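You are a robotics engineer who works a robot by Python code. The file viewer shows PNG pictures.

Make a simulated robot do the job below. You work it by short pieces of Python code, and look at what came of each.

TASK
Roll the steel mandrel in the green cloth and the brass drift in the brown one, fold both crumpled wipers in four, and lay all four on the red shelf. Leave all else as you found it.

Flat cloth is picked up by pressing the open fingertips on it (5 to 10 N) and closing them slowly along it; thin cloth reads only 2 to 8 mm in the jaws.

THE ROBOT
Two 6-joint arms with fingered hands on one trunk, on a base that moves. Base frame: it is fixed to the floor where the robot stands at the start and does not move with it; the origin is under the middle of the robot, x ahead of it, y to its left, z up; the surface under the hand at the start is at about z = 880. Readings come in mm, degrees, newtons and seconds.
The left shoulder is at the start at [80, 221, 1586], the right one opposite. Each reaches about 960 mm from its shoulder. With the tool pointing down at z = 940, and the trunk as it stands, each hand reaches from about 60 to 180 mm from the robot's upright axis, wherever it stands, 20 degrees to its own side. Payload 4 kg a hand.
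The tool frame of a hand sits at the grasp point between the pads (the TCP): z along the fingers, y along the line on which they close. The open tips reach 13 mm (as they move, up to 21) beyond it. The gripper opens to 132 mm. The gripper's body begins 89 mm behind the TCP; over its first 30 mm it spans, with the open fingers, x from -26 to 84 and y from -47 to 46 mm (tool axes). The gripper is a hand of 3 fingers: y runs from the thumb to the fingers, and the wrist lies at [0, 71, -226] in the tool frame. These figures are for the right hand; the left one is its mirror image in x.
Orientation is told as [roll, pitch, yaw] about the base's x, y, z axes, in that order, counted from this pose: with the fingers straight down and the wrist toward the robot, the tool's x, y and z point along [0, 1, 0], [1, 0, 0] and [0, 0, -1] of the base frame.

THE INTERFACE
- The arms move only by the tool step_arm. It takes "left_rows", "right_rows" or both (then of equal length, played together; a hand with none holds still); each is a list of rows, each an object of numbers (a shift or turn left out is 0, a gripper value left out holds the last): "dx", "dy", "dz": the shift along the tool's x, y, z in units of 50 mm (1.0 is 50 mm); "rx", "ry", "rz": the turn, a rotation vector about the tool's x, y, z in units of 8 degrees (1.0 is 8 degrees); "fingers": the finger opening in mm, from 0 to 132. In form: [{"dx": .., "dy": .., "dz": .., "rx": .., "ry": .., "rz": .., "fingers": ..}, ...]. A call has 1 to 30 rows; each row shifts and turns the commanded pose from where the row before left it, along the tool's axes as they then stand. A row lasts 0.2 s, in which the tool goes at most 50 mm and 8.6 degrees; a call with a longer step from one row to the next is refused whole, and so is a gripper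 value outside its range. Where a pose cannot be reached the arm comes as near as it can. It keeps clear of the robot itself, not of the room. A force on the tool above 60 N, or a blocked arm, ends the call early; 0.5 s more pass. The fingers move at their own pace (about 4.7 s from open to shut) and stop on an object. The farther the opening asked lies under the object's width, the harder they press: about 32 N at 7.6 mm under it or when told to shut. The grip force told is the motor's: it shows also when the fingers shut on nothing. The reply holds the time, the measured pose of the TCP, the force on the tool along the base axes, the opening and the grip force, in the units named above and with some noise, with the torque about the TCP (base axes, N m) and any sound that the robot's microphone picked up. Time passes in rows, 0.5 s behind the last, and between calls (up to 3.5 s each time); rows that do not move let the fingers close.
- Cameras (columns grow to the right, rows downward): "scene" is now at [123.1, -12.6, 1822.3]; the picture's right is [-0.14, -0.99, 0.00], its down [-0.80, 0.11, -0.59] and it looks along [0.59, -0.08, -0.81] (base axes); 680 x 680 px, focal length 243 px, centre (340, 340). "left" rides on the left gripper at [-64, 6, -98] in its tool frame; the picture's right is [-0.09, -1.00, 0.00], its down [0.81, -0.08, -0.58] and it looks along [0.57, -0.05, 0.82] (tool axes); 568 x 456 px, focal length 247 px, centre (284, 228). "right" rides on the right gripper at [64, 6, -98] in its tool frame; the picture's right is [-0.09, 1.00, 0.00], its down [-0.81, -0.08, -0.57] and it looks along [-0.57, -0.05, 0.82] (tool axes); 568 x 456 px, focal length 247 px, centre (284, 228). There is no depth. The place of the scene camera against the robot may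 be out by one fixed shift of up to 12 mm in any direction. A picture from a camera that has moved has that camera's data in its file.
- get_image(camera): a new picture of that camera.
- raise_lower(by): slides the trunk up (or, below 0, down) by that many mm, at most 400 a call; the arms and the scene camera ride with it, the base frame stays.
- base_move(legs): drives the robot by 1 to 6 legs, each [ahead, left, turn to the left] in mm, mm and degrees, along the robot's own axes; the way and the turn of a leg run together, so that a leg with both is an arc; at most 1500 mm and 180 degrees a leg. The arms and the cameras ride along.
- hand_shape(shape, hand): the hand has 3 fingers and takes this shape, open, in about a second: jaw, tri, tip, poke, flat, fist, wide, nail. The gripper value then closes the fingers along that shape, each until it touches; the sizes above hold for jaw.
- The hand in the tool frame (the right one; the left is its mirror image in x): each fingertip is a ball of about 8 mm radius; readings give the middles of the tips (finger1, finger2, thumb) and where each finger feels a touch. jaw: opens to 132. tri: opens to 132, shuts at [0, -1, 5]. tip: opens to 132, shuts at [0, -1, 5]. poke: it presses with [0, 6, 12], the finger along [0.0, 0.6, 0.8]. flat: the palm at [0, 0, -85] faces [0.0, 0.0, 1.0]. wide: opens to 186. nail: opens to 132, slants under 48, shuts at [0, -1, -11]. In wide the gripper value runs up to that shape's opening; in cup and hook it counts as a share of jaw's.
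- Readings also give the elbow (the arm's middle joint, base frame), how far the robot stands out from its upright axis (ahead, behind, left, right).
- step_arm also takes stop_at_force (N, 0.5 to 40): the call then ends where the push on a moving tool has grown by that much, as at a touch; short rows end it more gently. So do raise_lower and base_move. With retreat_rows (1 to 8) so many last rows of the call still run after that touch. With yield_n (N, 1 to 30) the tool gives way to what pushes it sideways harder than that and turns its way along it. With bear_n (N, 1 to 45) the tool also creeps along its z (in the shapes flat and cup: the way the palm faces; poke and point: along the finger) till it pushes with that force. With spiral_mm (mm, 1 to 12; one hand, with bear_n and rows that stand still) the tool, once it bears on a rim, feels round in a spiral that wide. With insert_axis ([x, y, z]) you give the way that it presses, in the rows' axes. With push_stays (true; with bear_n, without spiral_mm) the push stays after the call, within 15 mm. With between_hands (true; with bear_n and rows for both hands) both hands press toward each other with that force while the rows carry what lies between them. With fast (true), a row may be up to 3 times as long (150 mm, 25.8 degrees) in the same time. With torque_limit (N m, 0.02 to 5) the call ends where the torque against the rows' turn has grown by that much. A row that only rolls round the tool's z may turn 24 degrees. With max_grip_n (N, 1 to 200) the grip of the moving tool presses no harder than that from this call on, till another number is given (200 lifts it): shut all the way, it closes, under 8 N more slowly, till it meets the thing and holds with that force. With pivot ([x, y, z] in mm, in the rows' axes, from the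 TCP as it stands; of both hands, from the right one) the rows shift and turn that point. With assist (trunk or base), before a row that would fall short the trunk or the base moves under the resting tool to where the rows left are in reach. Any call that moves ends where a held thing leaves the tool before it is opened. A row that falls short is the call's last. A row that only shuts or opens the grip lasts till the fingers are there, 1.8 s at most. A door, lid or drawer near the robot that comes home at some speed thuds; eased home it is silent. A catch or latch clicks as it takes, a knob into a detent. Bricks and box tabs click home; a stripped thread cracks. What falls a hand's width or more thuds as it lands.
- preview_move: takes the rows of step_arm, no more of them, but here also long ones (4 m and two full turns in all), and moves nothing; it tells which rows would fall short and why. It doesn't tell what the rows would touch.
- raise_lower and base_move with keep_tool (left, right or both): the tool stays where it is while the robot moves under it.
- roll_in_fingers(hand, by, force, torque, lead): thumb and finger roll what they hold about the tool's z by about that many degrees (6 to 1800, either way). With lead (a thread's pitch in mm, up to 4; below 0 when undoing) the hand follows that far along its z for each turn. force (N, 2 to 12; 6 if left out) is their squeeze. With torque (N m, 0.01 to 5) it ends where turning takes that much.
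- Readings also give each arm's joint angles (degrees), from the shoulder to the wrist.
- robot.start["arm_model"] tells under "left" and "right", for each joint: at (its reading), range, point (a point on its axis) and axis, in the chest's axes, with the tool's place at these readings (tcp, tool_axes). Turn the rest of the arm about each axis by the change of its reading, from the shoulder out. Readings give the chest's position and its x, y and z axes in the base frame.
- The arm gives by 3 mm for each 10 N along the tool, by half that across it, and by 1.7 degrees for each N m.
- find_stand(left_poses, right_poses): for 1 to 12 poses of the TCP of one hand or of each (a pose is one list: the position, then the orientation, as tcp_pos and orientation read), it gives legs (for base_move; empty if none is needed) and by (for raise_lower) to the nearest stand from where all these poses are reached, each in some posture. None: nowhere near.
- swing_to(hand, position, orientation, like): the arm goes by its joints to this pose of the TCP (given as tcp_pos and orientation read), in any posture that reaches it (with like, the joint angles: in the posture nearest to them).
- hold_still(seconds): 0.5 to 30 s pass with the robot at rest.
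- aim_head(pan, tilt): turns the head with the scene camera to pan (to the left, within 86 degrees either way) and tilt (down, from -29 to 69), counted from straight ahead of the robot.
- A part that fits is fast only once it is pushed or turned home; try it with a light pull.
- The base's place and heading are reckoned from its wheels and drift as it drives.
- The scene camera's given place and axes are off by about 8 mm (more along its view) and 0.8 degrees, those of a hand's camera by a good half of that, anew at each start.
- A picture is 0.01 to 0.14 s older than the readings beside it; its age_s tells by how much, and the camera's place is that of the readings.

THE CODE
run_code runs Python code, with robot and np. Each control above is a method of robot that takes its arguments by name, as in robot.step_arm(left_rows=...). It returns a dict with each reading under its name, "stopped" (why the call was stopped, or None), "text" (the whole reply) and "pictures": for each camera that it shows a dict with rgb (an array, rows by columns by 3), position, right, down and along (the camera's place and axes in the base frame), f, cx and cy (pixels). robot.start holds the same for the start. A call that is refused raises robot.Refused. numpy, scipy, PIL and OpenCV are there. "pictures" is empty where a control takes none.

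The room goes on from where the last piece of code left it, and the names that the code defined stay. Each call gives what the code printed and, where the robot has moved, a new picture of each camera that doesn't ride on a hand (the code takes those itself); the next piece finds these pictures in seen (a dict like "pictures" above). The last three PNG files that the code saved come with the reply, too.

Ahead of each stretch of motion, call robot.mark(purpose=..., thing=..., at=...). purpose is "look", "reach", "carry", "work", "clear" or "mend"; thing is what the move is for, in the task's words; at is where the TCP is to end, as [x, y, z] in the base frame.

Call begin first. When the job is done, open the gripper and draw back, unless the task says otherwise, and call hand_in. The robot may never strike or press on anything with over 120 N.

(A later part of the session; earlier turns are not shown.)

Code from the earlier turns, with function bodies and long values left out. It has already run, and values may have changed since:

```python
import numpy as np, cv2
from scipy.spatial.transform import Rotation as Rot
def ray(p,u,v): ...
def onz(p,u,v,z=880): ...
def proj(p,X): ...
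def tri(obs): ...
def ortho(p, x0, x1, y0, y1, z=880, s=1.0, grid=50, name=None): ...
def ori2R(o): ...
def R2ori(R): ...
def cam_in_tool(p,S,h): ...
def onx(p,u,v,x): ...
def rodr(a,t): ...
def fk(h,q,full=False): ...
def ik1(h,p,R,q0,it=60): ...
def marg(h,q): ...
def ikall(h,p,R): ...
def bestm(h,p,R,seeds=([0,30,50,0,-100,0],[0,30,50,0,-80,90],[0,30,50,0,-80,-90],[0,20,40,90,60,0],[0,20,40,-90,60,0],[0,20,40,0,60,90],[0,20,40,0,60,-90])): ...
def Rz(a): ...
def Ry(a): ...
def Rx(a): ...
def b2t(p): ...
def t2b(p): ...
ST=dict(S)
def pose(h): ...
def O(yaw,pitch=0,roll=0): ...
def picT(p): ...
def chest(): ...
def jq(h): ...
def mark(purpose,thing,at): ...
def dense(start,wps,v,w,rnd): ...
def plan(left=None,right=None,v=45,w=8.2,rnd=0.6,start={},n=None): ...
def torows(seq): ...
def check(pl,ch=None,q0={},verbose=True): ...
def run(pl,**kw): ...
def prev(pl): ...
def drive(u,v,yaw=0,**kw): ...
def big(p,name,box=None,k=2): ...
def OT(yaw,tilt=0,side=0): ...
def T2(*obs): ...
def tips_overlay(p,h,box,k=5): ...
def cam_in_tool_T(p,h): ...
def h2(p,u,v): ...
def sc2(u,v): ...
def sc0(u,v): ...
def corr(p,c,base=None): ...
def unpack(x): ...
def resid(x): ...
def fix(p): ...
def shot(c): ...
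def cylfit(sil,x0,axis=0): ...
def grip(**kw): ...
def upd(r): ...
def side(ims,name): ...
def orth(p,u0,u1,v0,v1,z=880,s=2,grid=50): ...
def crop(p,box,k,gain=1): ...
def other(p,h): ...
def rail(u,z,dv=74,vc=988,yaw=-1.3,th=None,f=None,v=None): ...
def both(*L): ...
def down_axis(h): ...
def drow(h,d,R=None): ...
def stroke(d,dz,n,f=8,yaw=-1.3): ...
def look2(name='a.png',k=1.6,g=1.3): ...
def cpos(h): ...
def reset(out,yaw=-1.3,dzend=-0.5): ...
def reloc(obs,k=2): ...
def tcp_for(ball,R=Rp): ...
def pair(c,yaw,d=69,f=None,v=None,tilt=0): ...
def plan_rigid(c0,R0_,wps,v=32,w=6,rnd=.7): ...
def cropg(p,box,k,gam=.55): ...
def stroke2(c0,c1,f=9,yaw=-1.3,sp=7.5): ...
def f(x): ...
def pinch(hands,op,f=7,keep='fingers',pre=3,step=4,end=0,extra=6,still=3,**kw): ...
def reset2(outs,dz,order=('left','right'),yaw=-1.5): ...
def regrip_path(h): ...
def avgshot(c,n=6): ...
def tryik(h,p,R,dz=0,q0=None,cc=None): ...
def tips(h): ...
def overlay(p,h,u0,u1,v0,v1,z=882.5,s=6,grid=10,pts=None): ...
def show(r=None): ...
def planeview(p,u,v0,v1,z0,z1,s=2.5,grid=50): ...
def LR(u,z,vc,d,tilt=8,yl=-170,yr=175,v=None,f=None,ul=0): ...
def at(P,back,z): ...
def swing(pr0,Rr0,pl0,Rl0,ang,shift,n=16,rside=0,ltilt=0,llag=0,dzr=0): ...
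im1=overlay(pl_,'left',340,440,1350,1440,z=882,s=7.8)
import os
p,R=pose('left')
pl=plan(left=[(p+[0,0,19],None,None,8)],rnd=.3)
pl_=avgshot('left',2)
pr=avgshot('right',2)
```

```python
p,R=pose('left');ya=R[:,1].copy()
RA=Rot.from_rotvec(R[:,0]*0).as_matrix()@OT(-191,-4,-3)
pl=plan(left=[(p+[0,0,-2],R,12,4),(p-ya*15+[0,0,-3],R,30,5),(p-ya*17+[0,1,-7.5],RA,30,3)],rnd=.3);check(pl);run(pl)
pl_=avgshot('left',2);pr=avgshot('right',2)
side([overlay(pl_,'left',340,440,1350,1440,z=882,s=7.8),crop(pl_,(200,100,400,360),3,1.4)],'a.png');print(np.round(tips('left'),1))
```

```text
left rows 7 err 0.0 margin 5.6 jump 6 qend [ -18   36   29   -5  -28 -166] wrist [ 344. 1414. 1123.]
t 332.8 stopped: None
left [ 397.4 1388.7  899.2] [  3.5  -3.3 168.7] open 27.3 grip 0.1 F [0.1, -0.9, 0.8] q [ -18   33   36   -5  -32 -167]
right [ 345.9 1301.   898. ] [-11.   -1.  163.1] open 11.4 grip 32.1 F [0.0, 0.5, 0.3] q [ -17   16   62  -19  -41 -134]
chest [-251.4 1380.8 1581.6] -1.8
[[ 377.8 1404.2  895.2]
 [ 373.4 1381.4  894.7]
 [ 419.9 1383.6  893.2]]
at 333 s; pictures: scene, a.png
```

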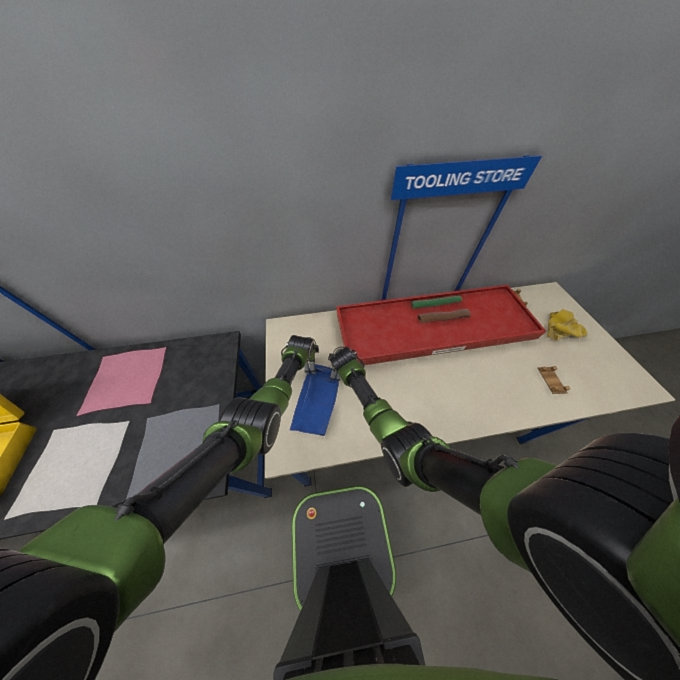

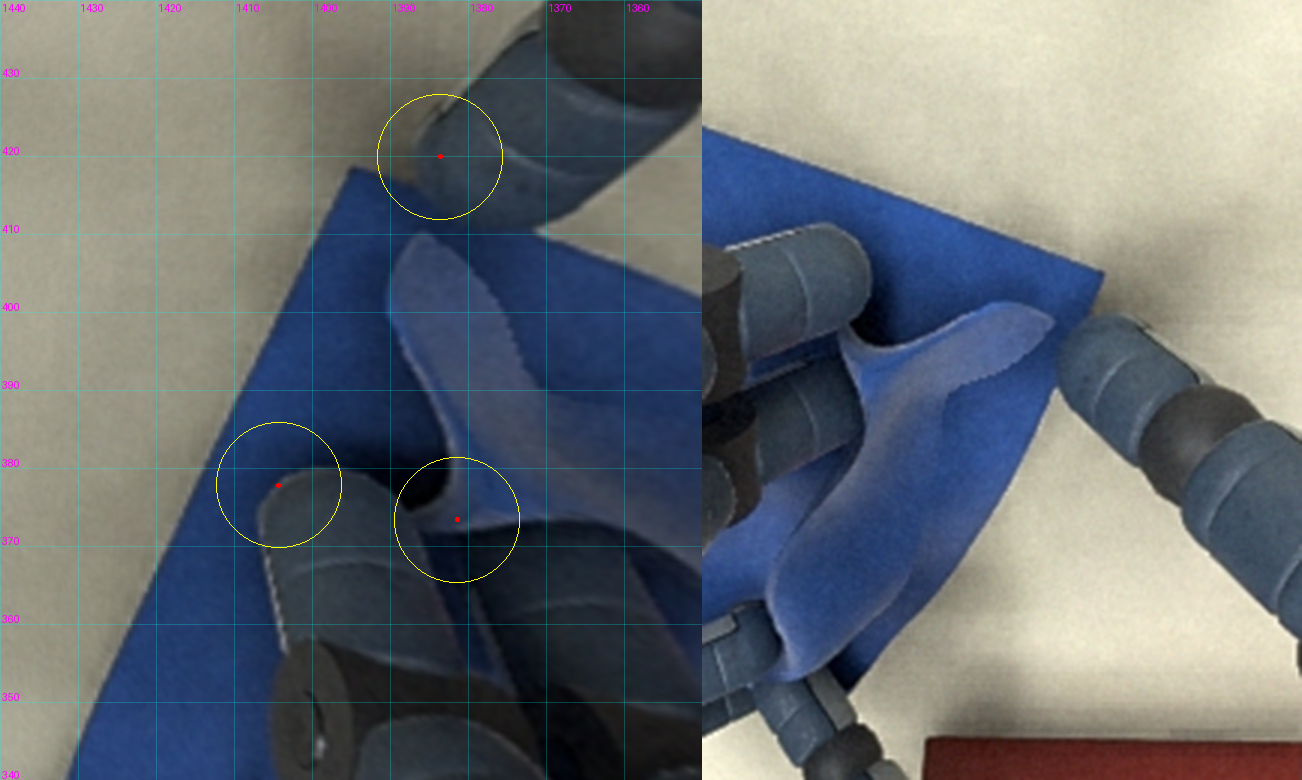

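```python
rows=[{'dz':.04}]*2+[{}]*3
for f in(24,21,18,15): rows+=[{'dy':.8/50,'fingers':f},{'dy':.7/50}]
r=robot.step_arm(left_rows=rows,bear_n=13,push_stays=True);show(r);print(ST['left_fingertips'],ST.get('left_touch'))
pl_=avgshot('left',2);pr=avgshot('right',2)
side([crop(pl_,(200,100,400,360),3.3,1.4),crop(pr,(220,240,340,360),7,1.4)],'a.png');print(np.round(tips('left'),1))
```

```text
t 337.1 stopped: None
left [ 394.5 1387.8  893.1] [  3.5  -2.8 168.7] open 11.7 grip 0.9 F [-0.5, -1.3, 15.0] q [ -18   34   34   -5  -30 -166]
right [ 345.3 1301.   898.3] [-11.   -1.  163.1] open 11.4 grip 32.0 F [1.0, 0.3, 0.3] q [ -17   16   62  -19  -40 -134]
chest [-253.6 1380.8 1581.7] -1.8
[[-12.8, 11.3, 3.1], [12.5, 11.8, 4.4], [0.6, -7.8, 1.0]] None
[[ 385.8 1402.4  889.8]
 [ 380.3 1377.7  890.1]
 [ 402.  1385.7  891.8]]
at 337 s; pictures: scene, a.png
```

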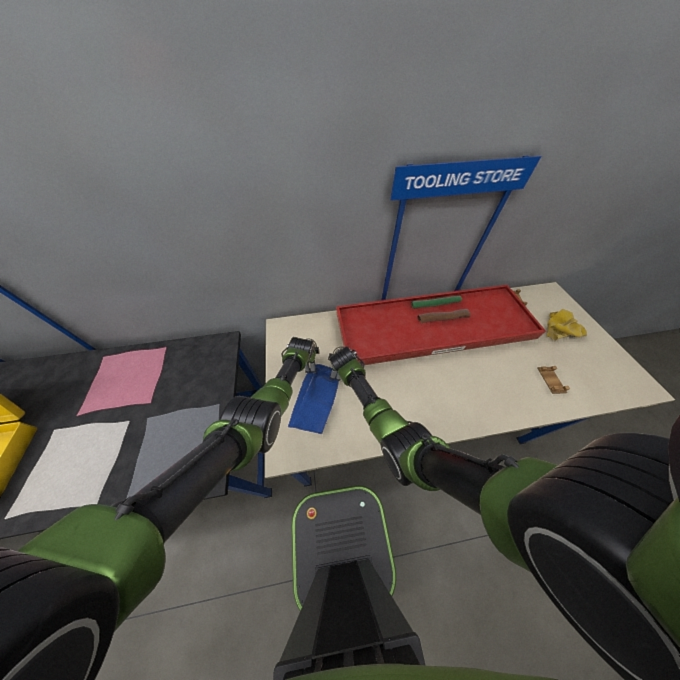

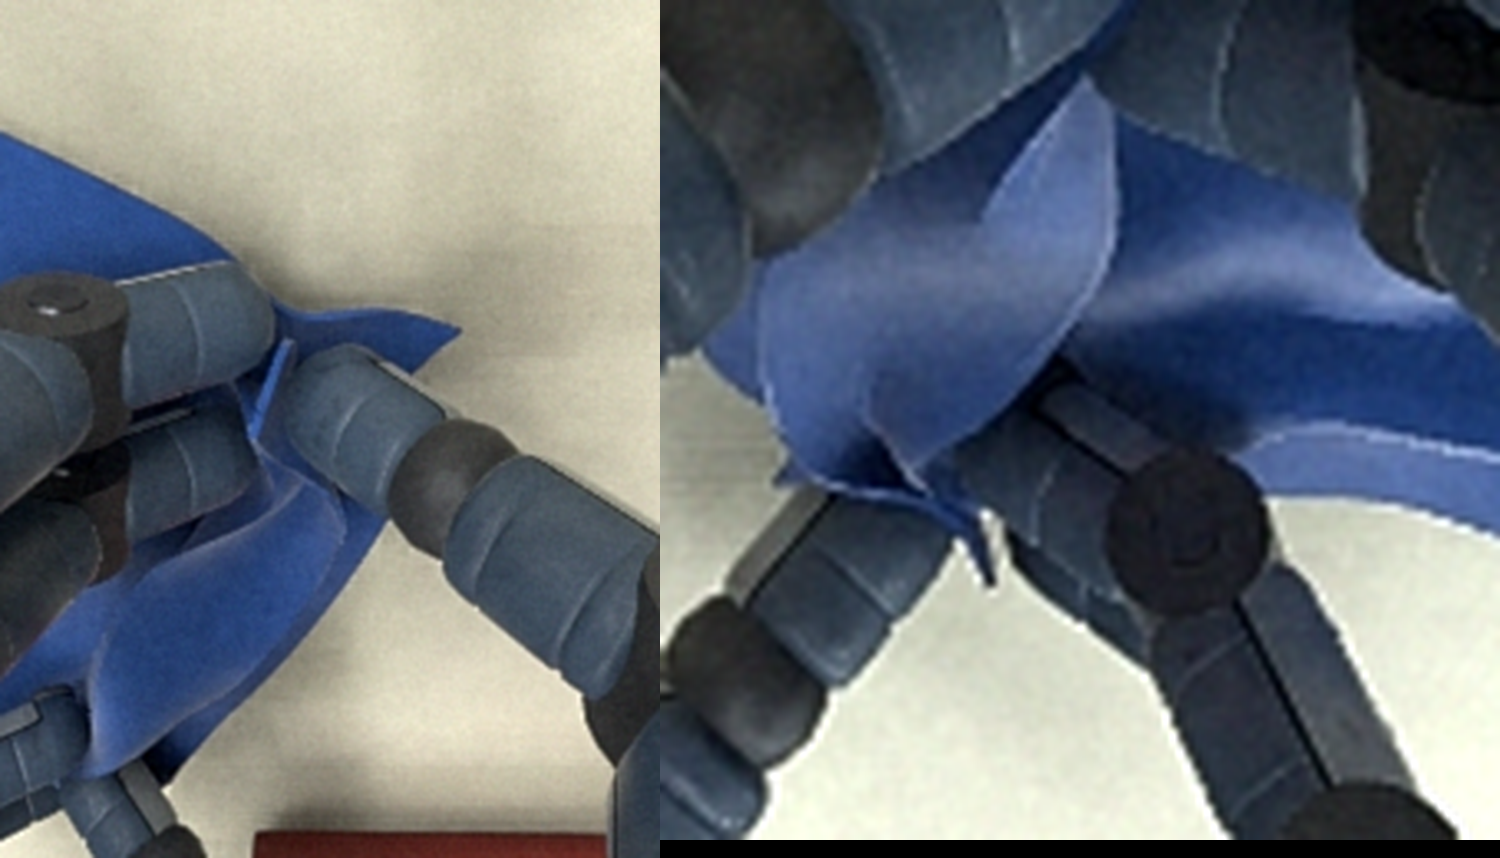

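```python
rows=[{'dy':.02,'fingers':8},{'dy':.02,'fingers':4},{'dy':.02,'fingers':0},{},{},{}]
r=robot.step_arm(left_rows=rows,bear_n=9);show(r);print(ST['left_fingertips'])
pl0,Rl0=pose('left');pr0,Rr0=pose('right')
pl=plan(left=[(pl0+[0,0,12],None,None,6),([385,1396,940],OT(-187,6,-5),None,12)],right=[(pr0+[2,0,6],None,None,3),([358,1302,940],OT(166,6,11),None,12)])
check(pl)
mark('work','blue wiper',[370,1350,940])
run(pl)
pl_=avgshot('left',2);pr=avgshot('right',2)
side([crop(pr,(0,0,568,456),1.6,1.3),crop(pl_,(0,0,568,456),1.6,1.3)],'h.png')
```

```text
t 338.8 stopped: None
left [ 390.1 1388.9  892. ] [  3.5  -3.  168.7] open 10.1 grip 31.6 F [0.9, -1.9, 9.0] q [ -18   32   36   -5  -31 -166]
right [ 345.7 1300.9  898.1] [-11.   -1.  163.1] open 11.4 grip 31.6 F [1.1, 0.5, 0.4] q [ -17   16   62  -19  -40 -134]
chest [-252.5 1380.7 1581.7] -1.8
[[-11.7, 7.1, 2.0], [12.7, 6.8, 2.2], [0.2, -5.2, 0.6]]
left rows 9 err 0.0 margin 5.8 jump 8 qend [ -19   20   61  -12  -35 -157] wrist [ 292. 1423. 1151.]
right rows 9 err 0.0 margin 34.6 jump 3 qend [ -17   15   69  -17  -41 -137] wrist [ 266. 1277. 1151.]
arm gap 129
t 341.1 stopped: None
left [ 382.8 1396.8  936.3] [  4.1   6.2 173.4] open 9.9 grip 31.6 F [0.1, -0.9, 0.2] q [ -19   19   64  -12  -37 -158]
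right [ 358.  1301.9  939.4] [-12.1   2.7 165.2] open 11.4 grip 32.7 F [-0.1, 0.8, -0.1] q [ -17   14   71  -17  -43 -138]
chest [-251.7 1380.9 1581.6] -1.8
at 341 s; pictures: scene, h.png
```

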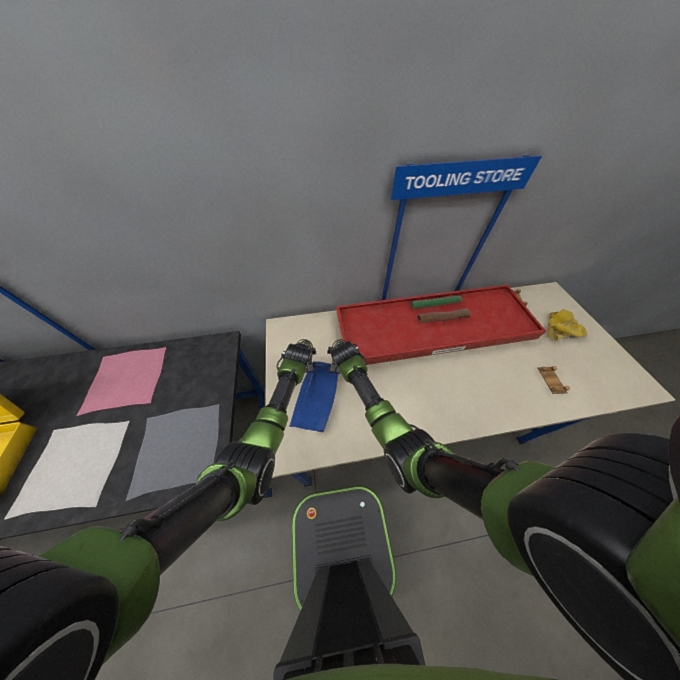

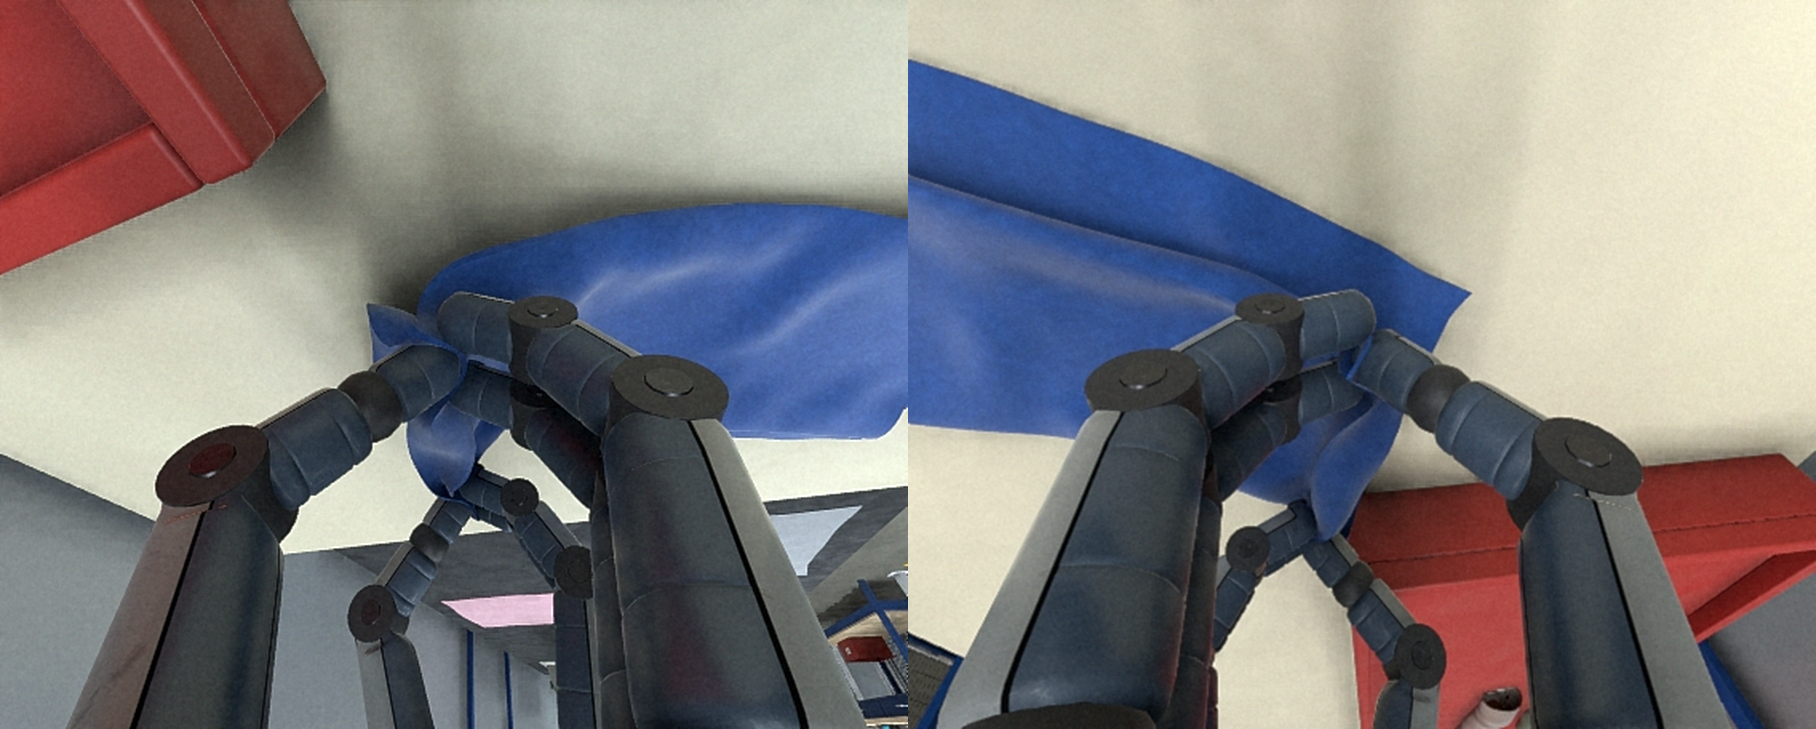

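```python
pl_=avgshot('left',4);pr=avgshot('right',4);ps=avgshot('scene')
side([crop(pl_,(200,130,380,360),4,1.4),crop(pr,(210,170,360,360),4.8,1.5)],'b.png')
side([overlay(pl_,'left',260,450,1330,1500,z=882,s=4.4),orth(ps,80,460,1250,1560,883,2.2)],'a.png')
```

```text
at 341 s; pictures: b.png, a.png
```

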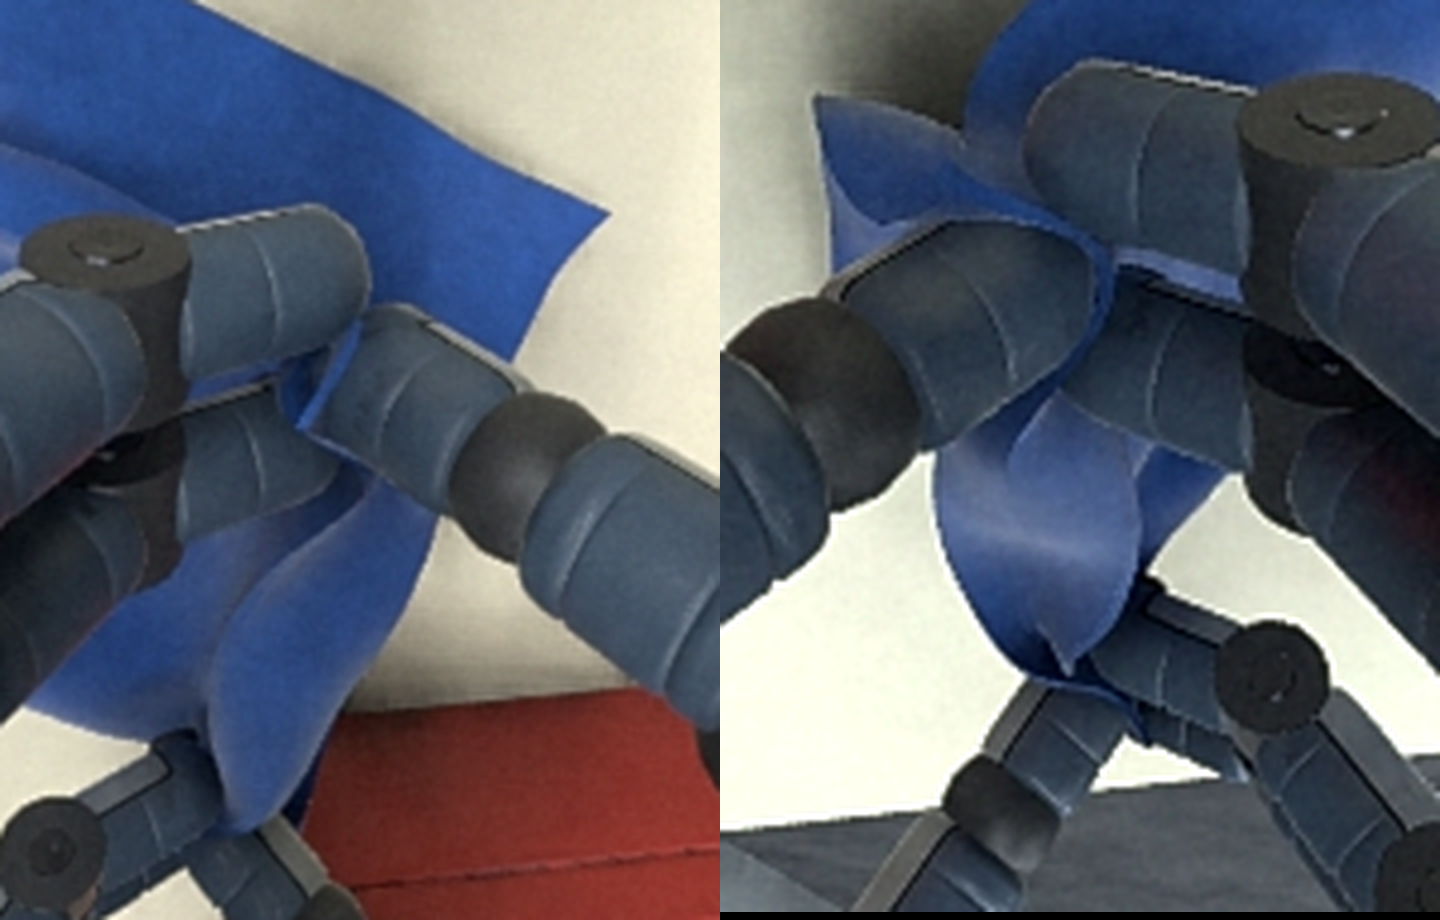

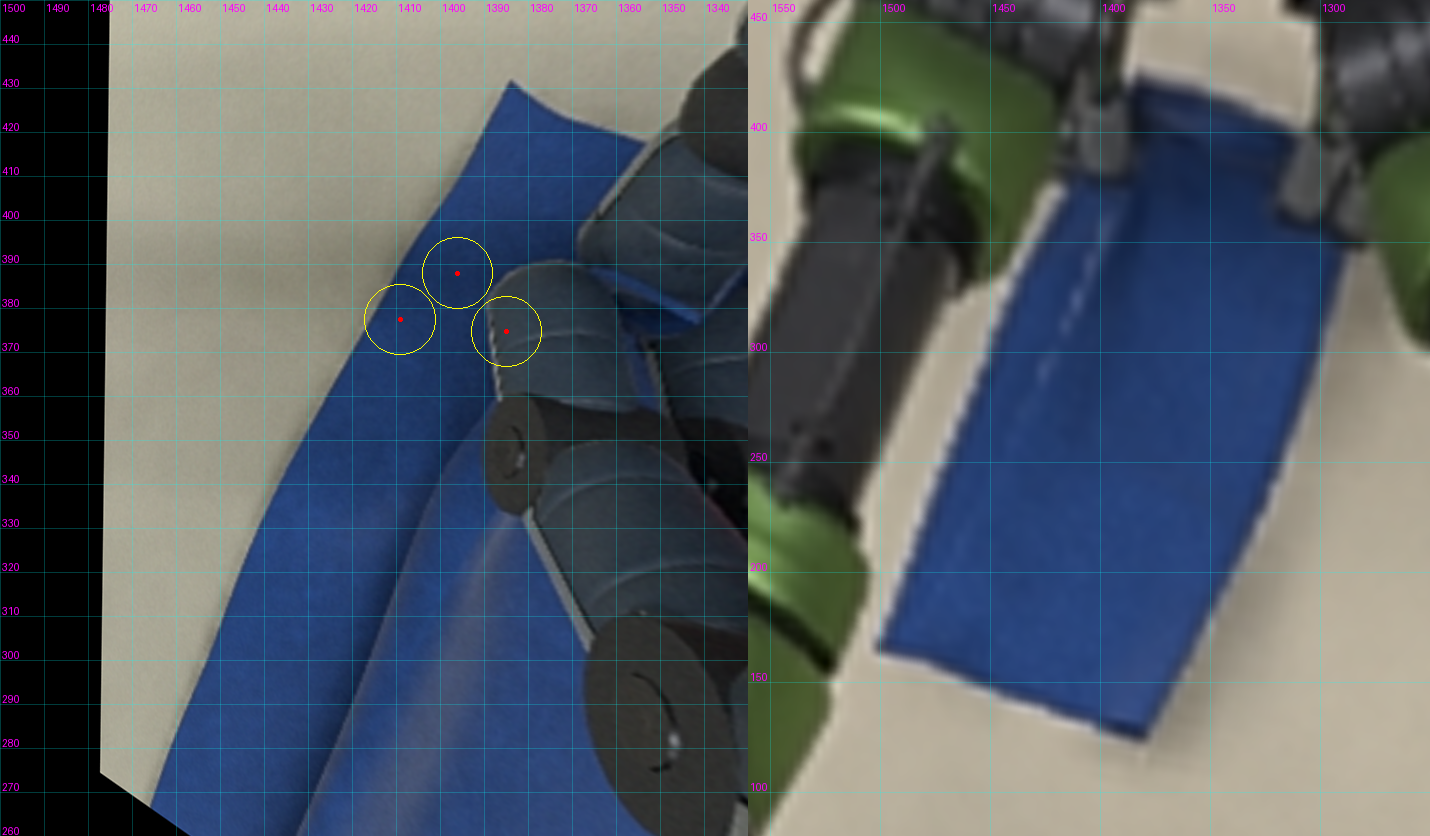

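```python
mark('mend','blue wiper',[392,1386,905])
r=robot.raise_lower(by=-110,keep_tool='both');show(r)
pl=plan(left=[([386,1386,907],OT(-191,-3,-2),None,10)],right=[([357,1299,898],OT(163,2,12),None,12)],rnd=.5)
check(pl);run(pl)
pl_=avgshot('left',2)
side([overlay(pl_,'left',330,450,1340,1450,z=882,s=7),crop(pl_,(200,100,400,360),3.2,1.4)],'a.png')
```

```text
t 343.2 stopped: None
left [ 382.9 1397.2  937. ] [  4.2   6.3 173.4] open 9.9 grip 31.8 F [-0.3, -0.6, 0.6] q [ -19   17   84   -9  -55 -162]
right [ 358.1 1302.2  940. ] [-12.1   2.7 165.2] open 11.4 grip 32.0 F [0.5, 0.5, 1.0] q [ -17   13   90  -13  -61 -144]
chest [-251.9 1381.  1473.4] -1.8
left rows 7 err 0.0 margin 4.3 jump 4 qend [ -19   25   68   -5  -56 -168] wrist [ 329. 1407. 1130.]
right rows 7 err 0.0 margin 28.0 jump 2 qend [ -16   15   80  -12  -57 -141] wrist [ 282. 1273. 1116.]
arm gap 123
t 345.1 stopped: None
left [ 385.9 1385.4  906.2] [  2.8  -2.5 168.9] open 9.9 grip 31.8 F [-0.2, -0.2, 1.2] q [ -19   24   71   -5  -57 -168]
right [ 357.8 1298.3  898.2] [-12.1  -1.4 162.8] open 11.4 grip 32.0 F [0.4, -0.3, 0.7] q [ -16   15   82  -13  -58 -141]
chest [-252.  1381.  1473.4] -1.8
at 345 s; pictures: scene, a.png
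```

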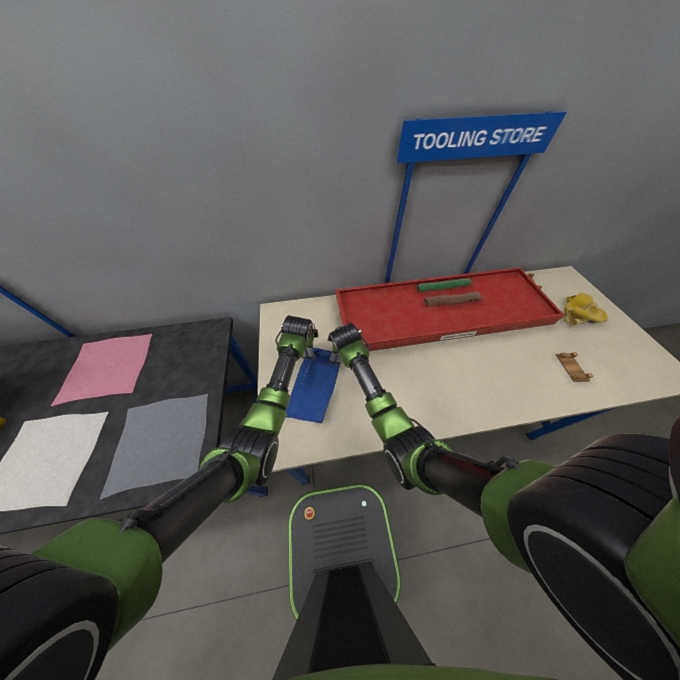

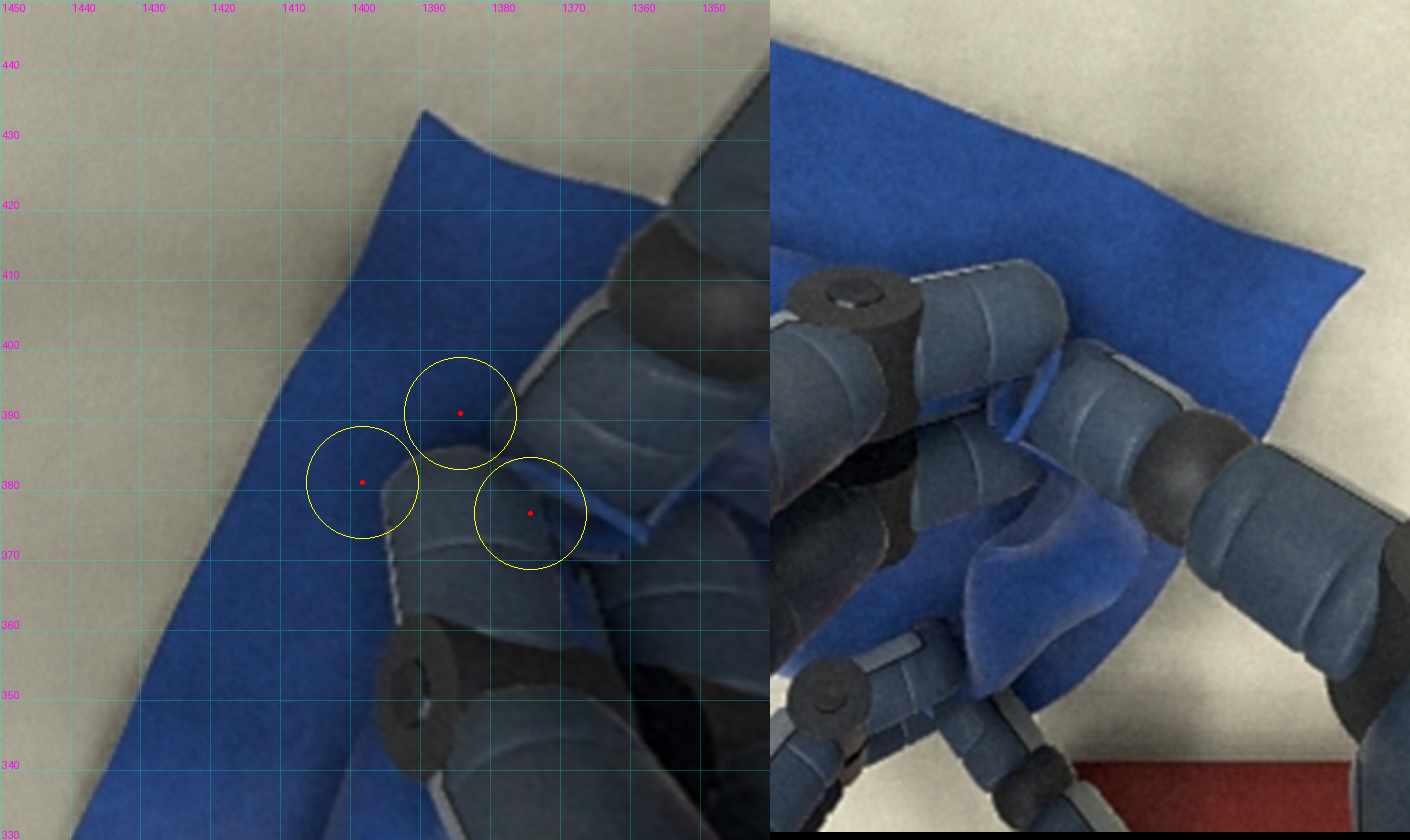

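```python
p,R=pose('left');ya=R[:,1].copy()
RA=OT(-190,-7,-2)
pl=plan(left=[(p+[0,0,-1],R,12,4),(p-ya*14+[0,1,-2],OT(-190,-5,-2),29,5),(p-ya*17+[0,2,-7],RA,29,3)],rnd=.3);check(pl);run(pl)
pl_=avgshot('left',2)
side([overlay(pl_,'left',350,450,1350,1440,z=882,s=7.8),crop(pl_,(200,100,400,360),3,1.4)],'a.png');print(np.round(tips('left'),1))
```

```text
left rows 7 err 0.0 margin 4.3 jump 3 qend [ -18   31   58   -4  -55 -168] wrist [ 361. 1404. 1125.]
t 346.8 stopped: None
left [ 402.  1384.2  898.6] [  2.9  -6.7 169.9] open 29.0 grip 0.0 F [-0.2, -0.7, 1.0] q [ -19   30   61   -4  -57 -167]
right [ 357.8 1298.5  897.5] [-12.1  -1.4 162.8] open 11.4 grip 32.4 F [0.7, -0.2, 0.3] q [ -16   15   82  -13  -58 -141]
chest [-251.6 1380.8 1473.4] -1.8
[[ 381.9 1399.9  895.1]
 [ 377.  1375.7  896.2]
 [ 424.6 1380.5  891. ]]
at 347 s; pictures: scene, a.png
```

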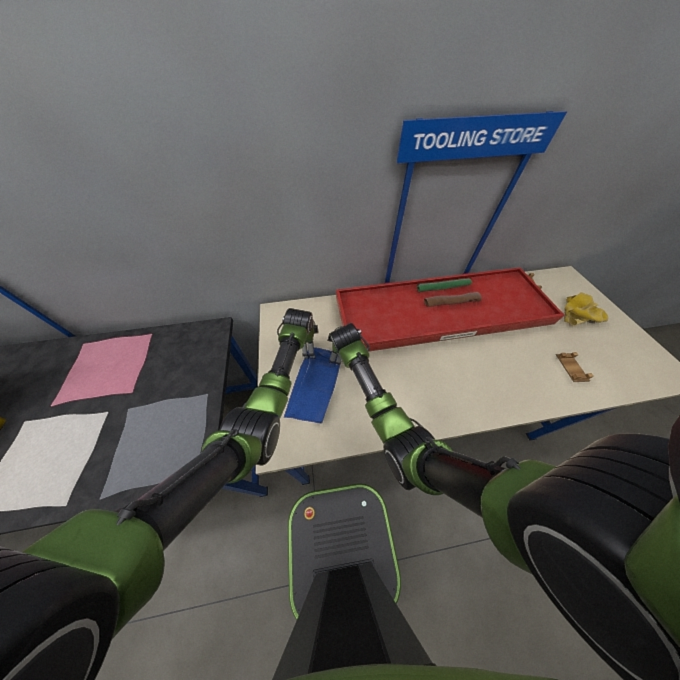

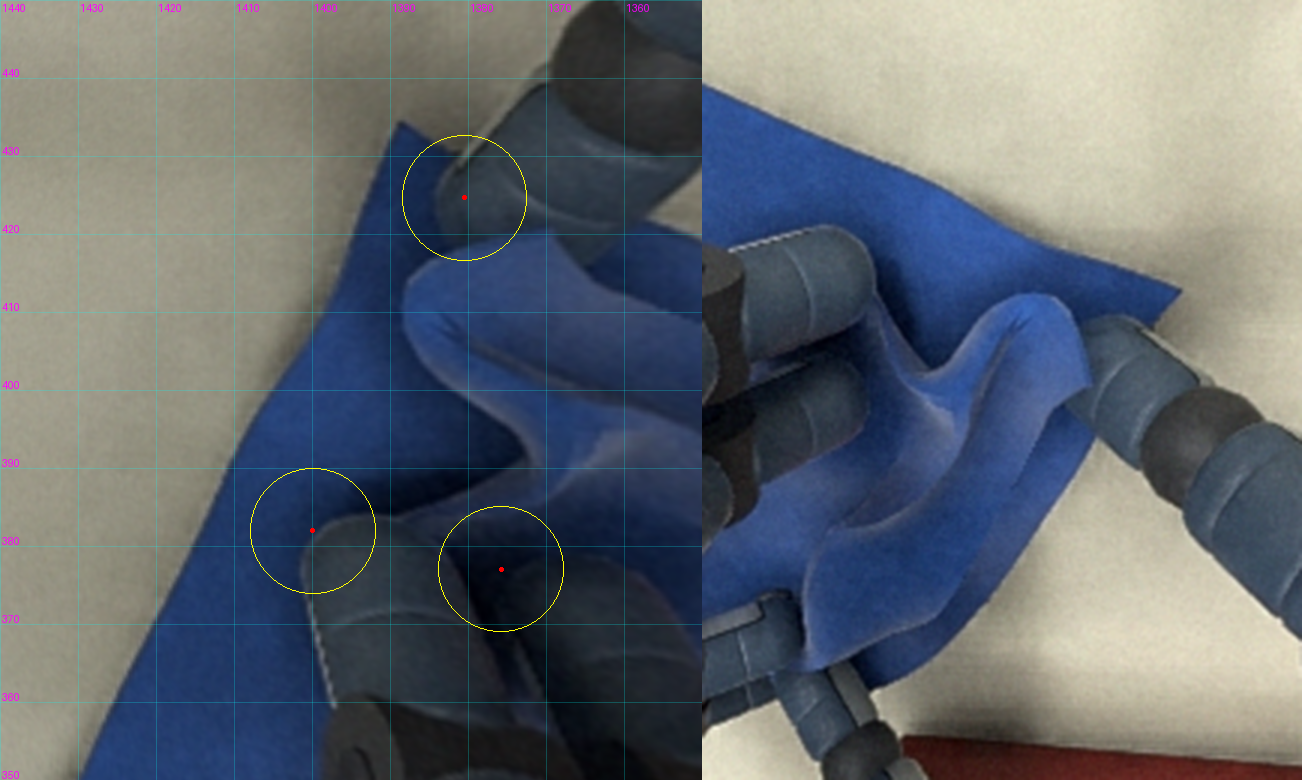

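```python
def thumbfix(h,ops,tilts,yaw,sd,dz0=0,op0=None):
    p,R=pose(h);op0=op0 or ST[h+'_opening'];T=p+R@np.array([0,-(op0/2+8.3),4]);seq=[(p,R,None)]
    for o,t,dz in zip(ops,tilts,dz0):
        Rn=OT(yaw,t,sd);seq.append((T+[0,0,dz]-Rn@np.array([0,-(o/2+8.3),4]),Rn,float(o)))
    return {h:seq}
ops=[29]*5+[26,26,23,23,20,20,17,17,14,14,11,11];opx=[29]*5+list(np.linspace(27.5,11,12))
pl=thumbfix('left',opx,[-5.5,-4,-4,-4,-4]+list(np.linspace(-4,-8,12)),-190,-2,[-1,-2]+[-2]*15)
pl['left']=[pl['left'][0]]+[(a,b,float(o)) for (a,b,_),o in zip(pl['left'][1:],ops)]
check(pl)
run(pl,bear_n=14,push_stays=True);print(ST['left_fingertips'],np.round(tips('left'),1))
pl_=avgshot('left',2);pr=avgshot('right',2)
side([crop(pl_,(200,100,400,360),3.3,1.4),crop(pr,(200,240,320,360),7,1.4)],'a.png')
```

```text
left rows 17 err 0.0 margin 4.0 jump 3 qend [ -18   34   53   -3  -54 -168] wrist [ 373. 1403. 1123.]
t 351.1 stopped: None
left [ 411.6 1381.5  893. ] [  3.4  -7.3 169.4] open 10.7 grip 2.3 F [-3.2, 0.5, 16.5] q [ -18   33   54   -3  -55 -168]
right [ 356.9 1298.6  898.2] [-12.1  -1.3 162.8] open 11.4 grip 31.6 F [0.9, 1.1, 0.6] q [ -16   15   82  -13  -58 -141]
chest [-254.7 1381.1 1473.5] -1.8
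[[-13.0, 11.2, 4.5], [12.3, 12.1, 3.0], [-0.6, -7.3, 1.3]] [[ 402.4 1396.2  889.2]
 [ 397.2 1371.5  892.3]
 [ 418.7 1380.7  890.7]]
at 351 s; pictures: scene, a.png
```

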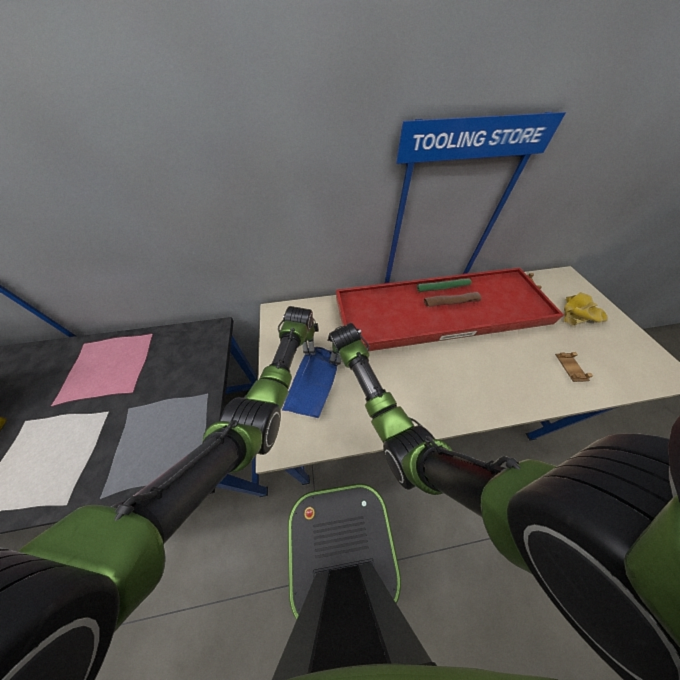

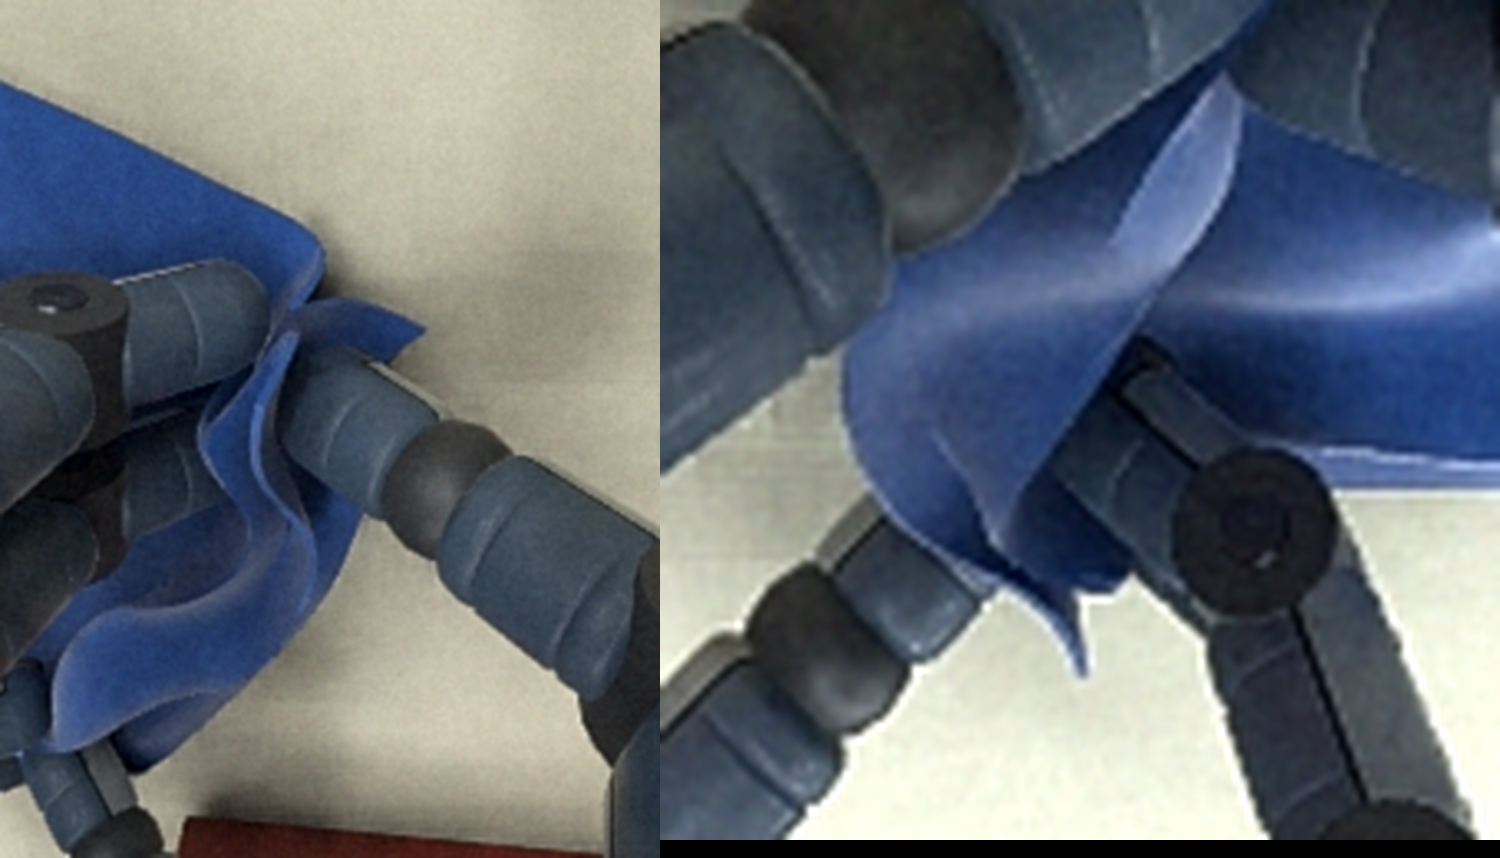

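```python
rows=[{'dy':-.04,'fingers':7},{'dy':-.04,'fingers':3.5},{'dy':-.03,'fingers':0},{},{},{}]
r=robot.step_arm(left_rows=rows,bear_n=11);show(r);print(ST['left_fingertips'])
pl0,Rl0=pose('left');pr0,Rr0=pose('right')
pl=plan(left=[(pl0+[0,0,14],None,None,6),([400,1392,945],OT(-187,6,-5),None,12)],right=[(pr0+[6,0,6],None,None,3),([378,1298,945],OT(168,6,11),None,12)])
check(pl)
mark('work','blue wiper',[390,1345,945])
run(pl)
pl_=avgshot('left',2);pr=avgshot('right',2)
side([crop(pr,(0,0,568,456),1.6,1.3),crop(pl_,(0,0,568,456),1.6,1.3)],'h.png')
```

```text
t 352.5 stopped: None
left [ 416.7 1380.4  892.1] [  3.5  -7.5 169.4] open 8.7 grip 32.0 F [-4.5, -1.1, 10.9] q [ -18   34   52   -3  -54 -168]
right [ 357.1 1298.6  897.9] [-12.1  -1.3 162.8] open 11.4 grip 32.6 F [2.0, 1.7, 0.3] q [ -16   15   82  -13  -58 -141]
chest [-253.5 1380.8 1473.5] -1.8
[[-12.1, 7.0, 1.6], [11.2, 9.5, 2.6], [-0.7, -3.6, -1.7]]
left rows 10 err 0.0 margin 3.6 jump 7 qend [ -19   21   79   -9  -54 -162] wrist [ 307. 1419. 1156.]
right rows 10 err 0.0 margin 24.7 jump 2 qend [ -15   16   85  -11  -58 -147] wrist [ 286. 1271. 1156.]
arm gap 128
t 355.0 stopped: None
left [ 399.6 1392.7  939.5] [  4.4   6.3 173.5] open 7.7 grip 32.5 F [0.3, -1.1, 0.6] q [ -19   20   81   -9  -54 -162]
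right [ 378.5 1297.7  944.3] [-12.2   3.1 167.3] open 11.4 grip 31.6 F [0.1, 0.7, -0.4] q [ -15   16   87  -10  -59 -148]
chest [-251.8 1380.9 1473.4] -1.8
at 355 s; pictures: scene, h.png
```

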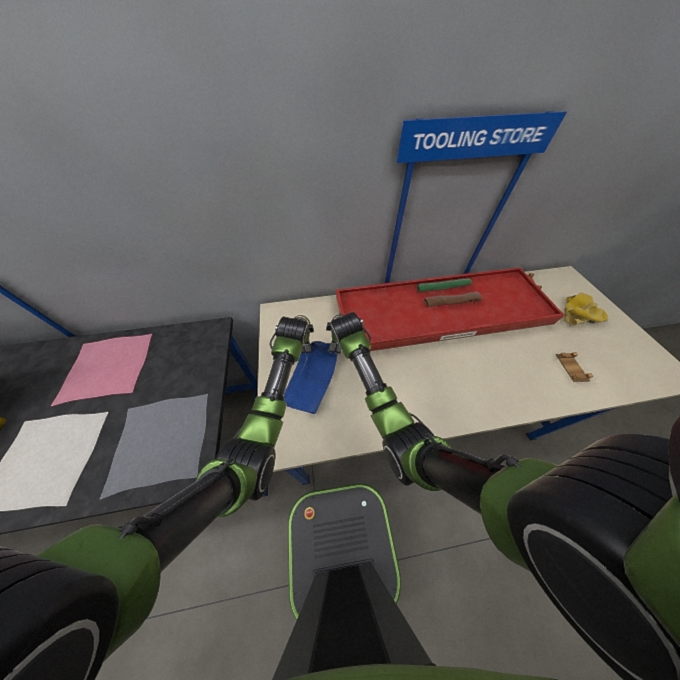

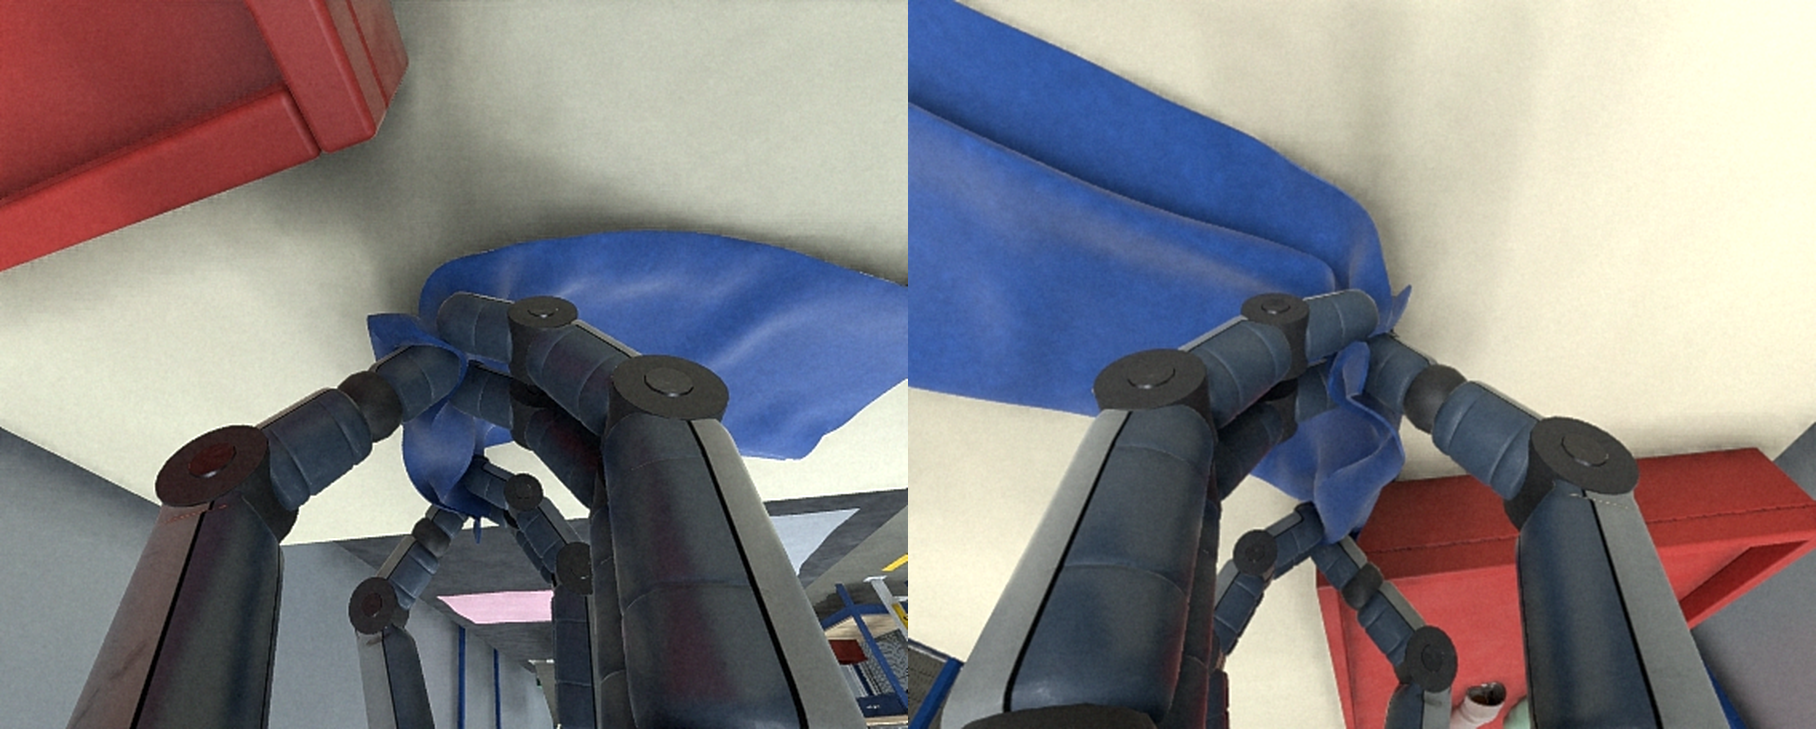

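```python
def NP(u,z,vc,d=51,tilt=20,sd=6,yl=-178,yr=178,v=None,f=None,ul=0):
    return dict(left=([u+ul,vc+d,z],OT(yl,tilt,-sd),f)+((v,) if v else ()),right=([u-ul,vc-d,z],OT(yr,tilt,sd),f)+((v,) if v else ()))
pl=plan(**both(NP(375,1060,1355,50,14,7,-184,172,28,ul=8),NP(370,1230,1360,50.5,25,6,-181,177,32)))
check(pl);prev(pl)
mark('carry','blue wiper',[430,1060,1230])
run(pl)
ps=avgshot('scene');pl_=avgshot('left',2);pr=avgshot('right',2)
side([crop(pr,(0,0,568,456),1.6,1.3),crop(pl_,(0,0,568,456),1.6,1.3)],'h.png')
planeview(ps,370,1230,1490,900,1300).save('a.png')
```

```text
left rows 13 err 0.0 margin 9.6 jump 6 qend [ -22   24  120  -19  -81 -162] wrist [ 211. 1430. 1399.]
right rows 13 err 0.0 margin 11.0 jump 5 qend [ -21   24  120  -17  -80 -161] wrist [ 211. 1295. 1399.]
arm gap 124
every row is in reach
left fingertips at the last pose, as now bent (base frame): [[978.0, 967.0, 1223.0], [973.0, 943.0, 1224.0], [984.0, 955.0, 1232.0]]
right fingertips at the last pose, as now bent (base frame): [[966.0, 844.0, 1223.0], [970.0, 868.0, 1226.0], [976.0, 854.0, 1233.0]]
t 358.1 stopped: None
left [ 368.  1410.3 1230.4] [   5.9   25.1 -178.4] open 7.5 grip 32.0 F [-0.1, -1.5, 0.7] q [ -23   24  122  -19  -82 -162]
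right [ 370.  1309.9 1229.9] [ -7.9  24.4 173.7] open 11.4 grip 32.0 F [-0.1, 0.0, 0.5] q [ -21   24  121  -18  -82 -161]
chest [-252.1 1381.1 1473.4] -1.8
at 359 s; pictures: scene, h.png, a.png
```

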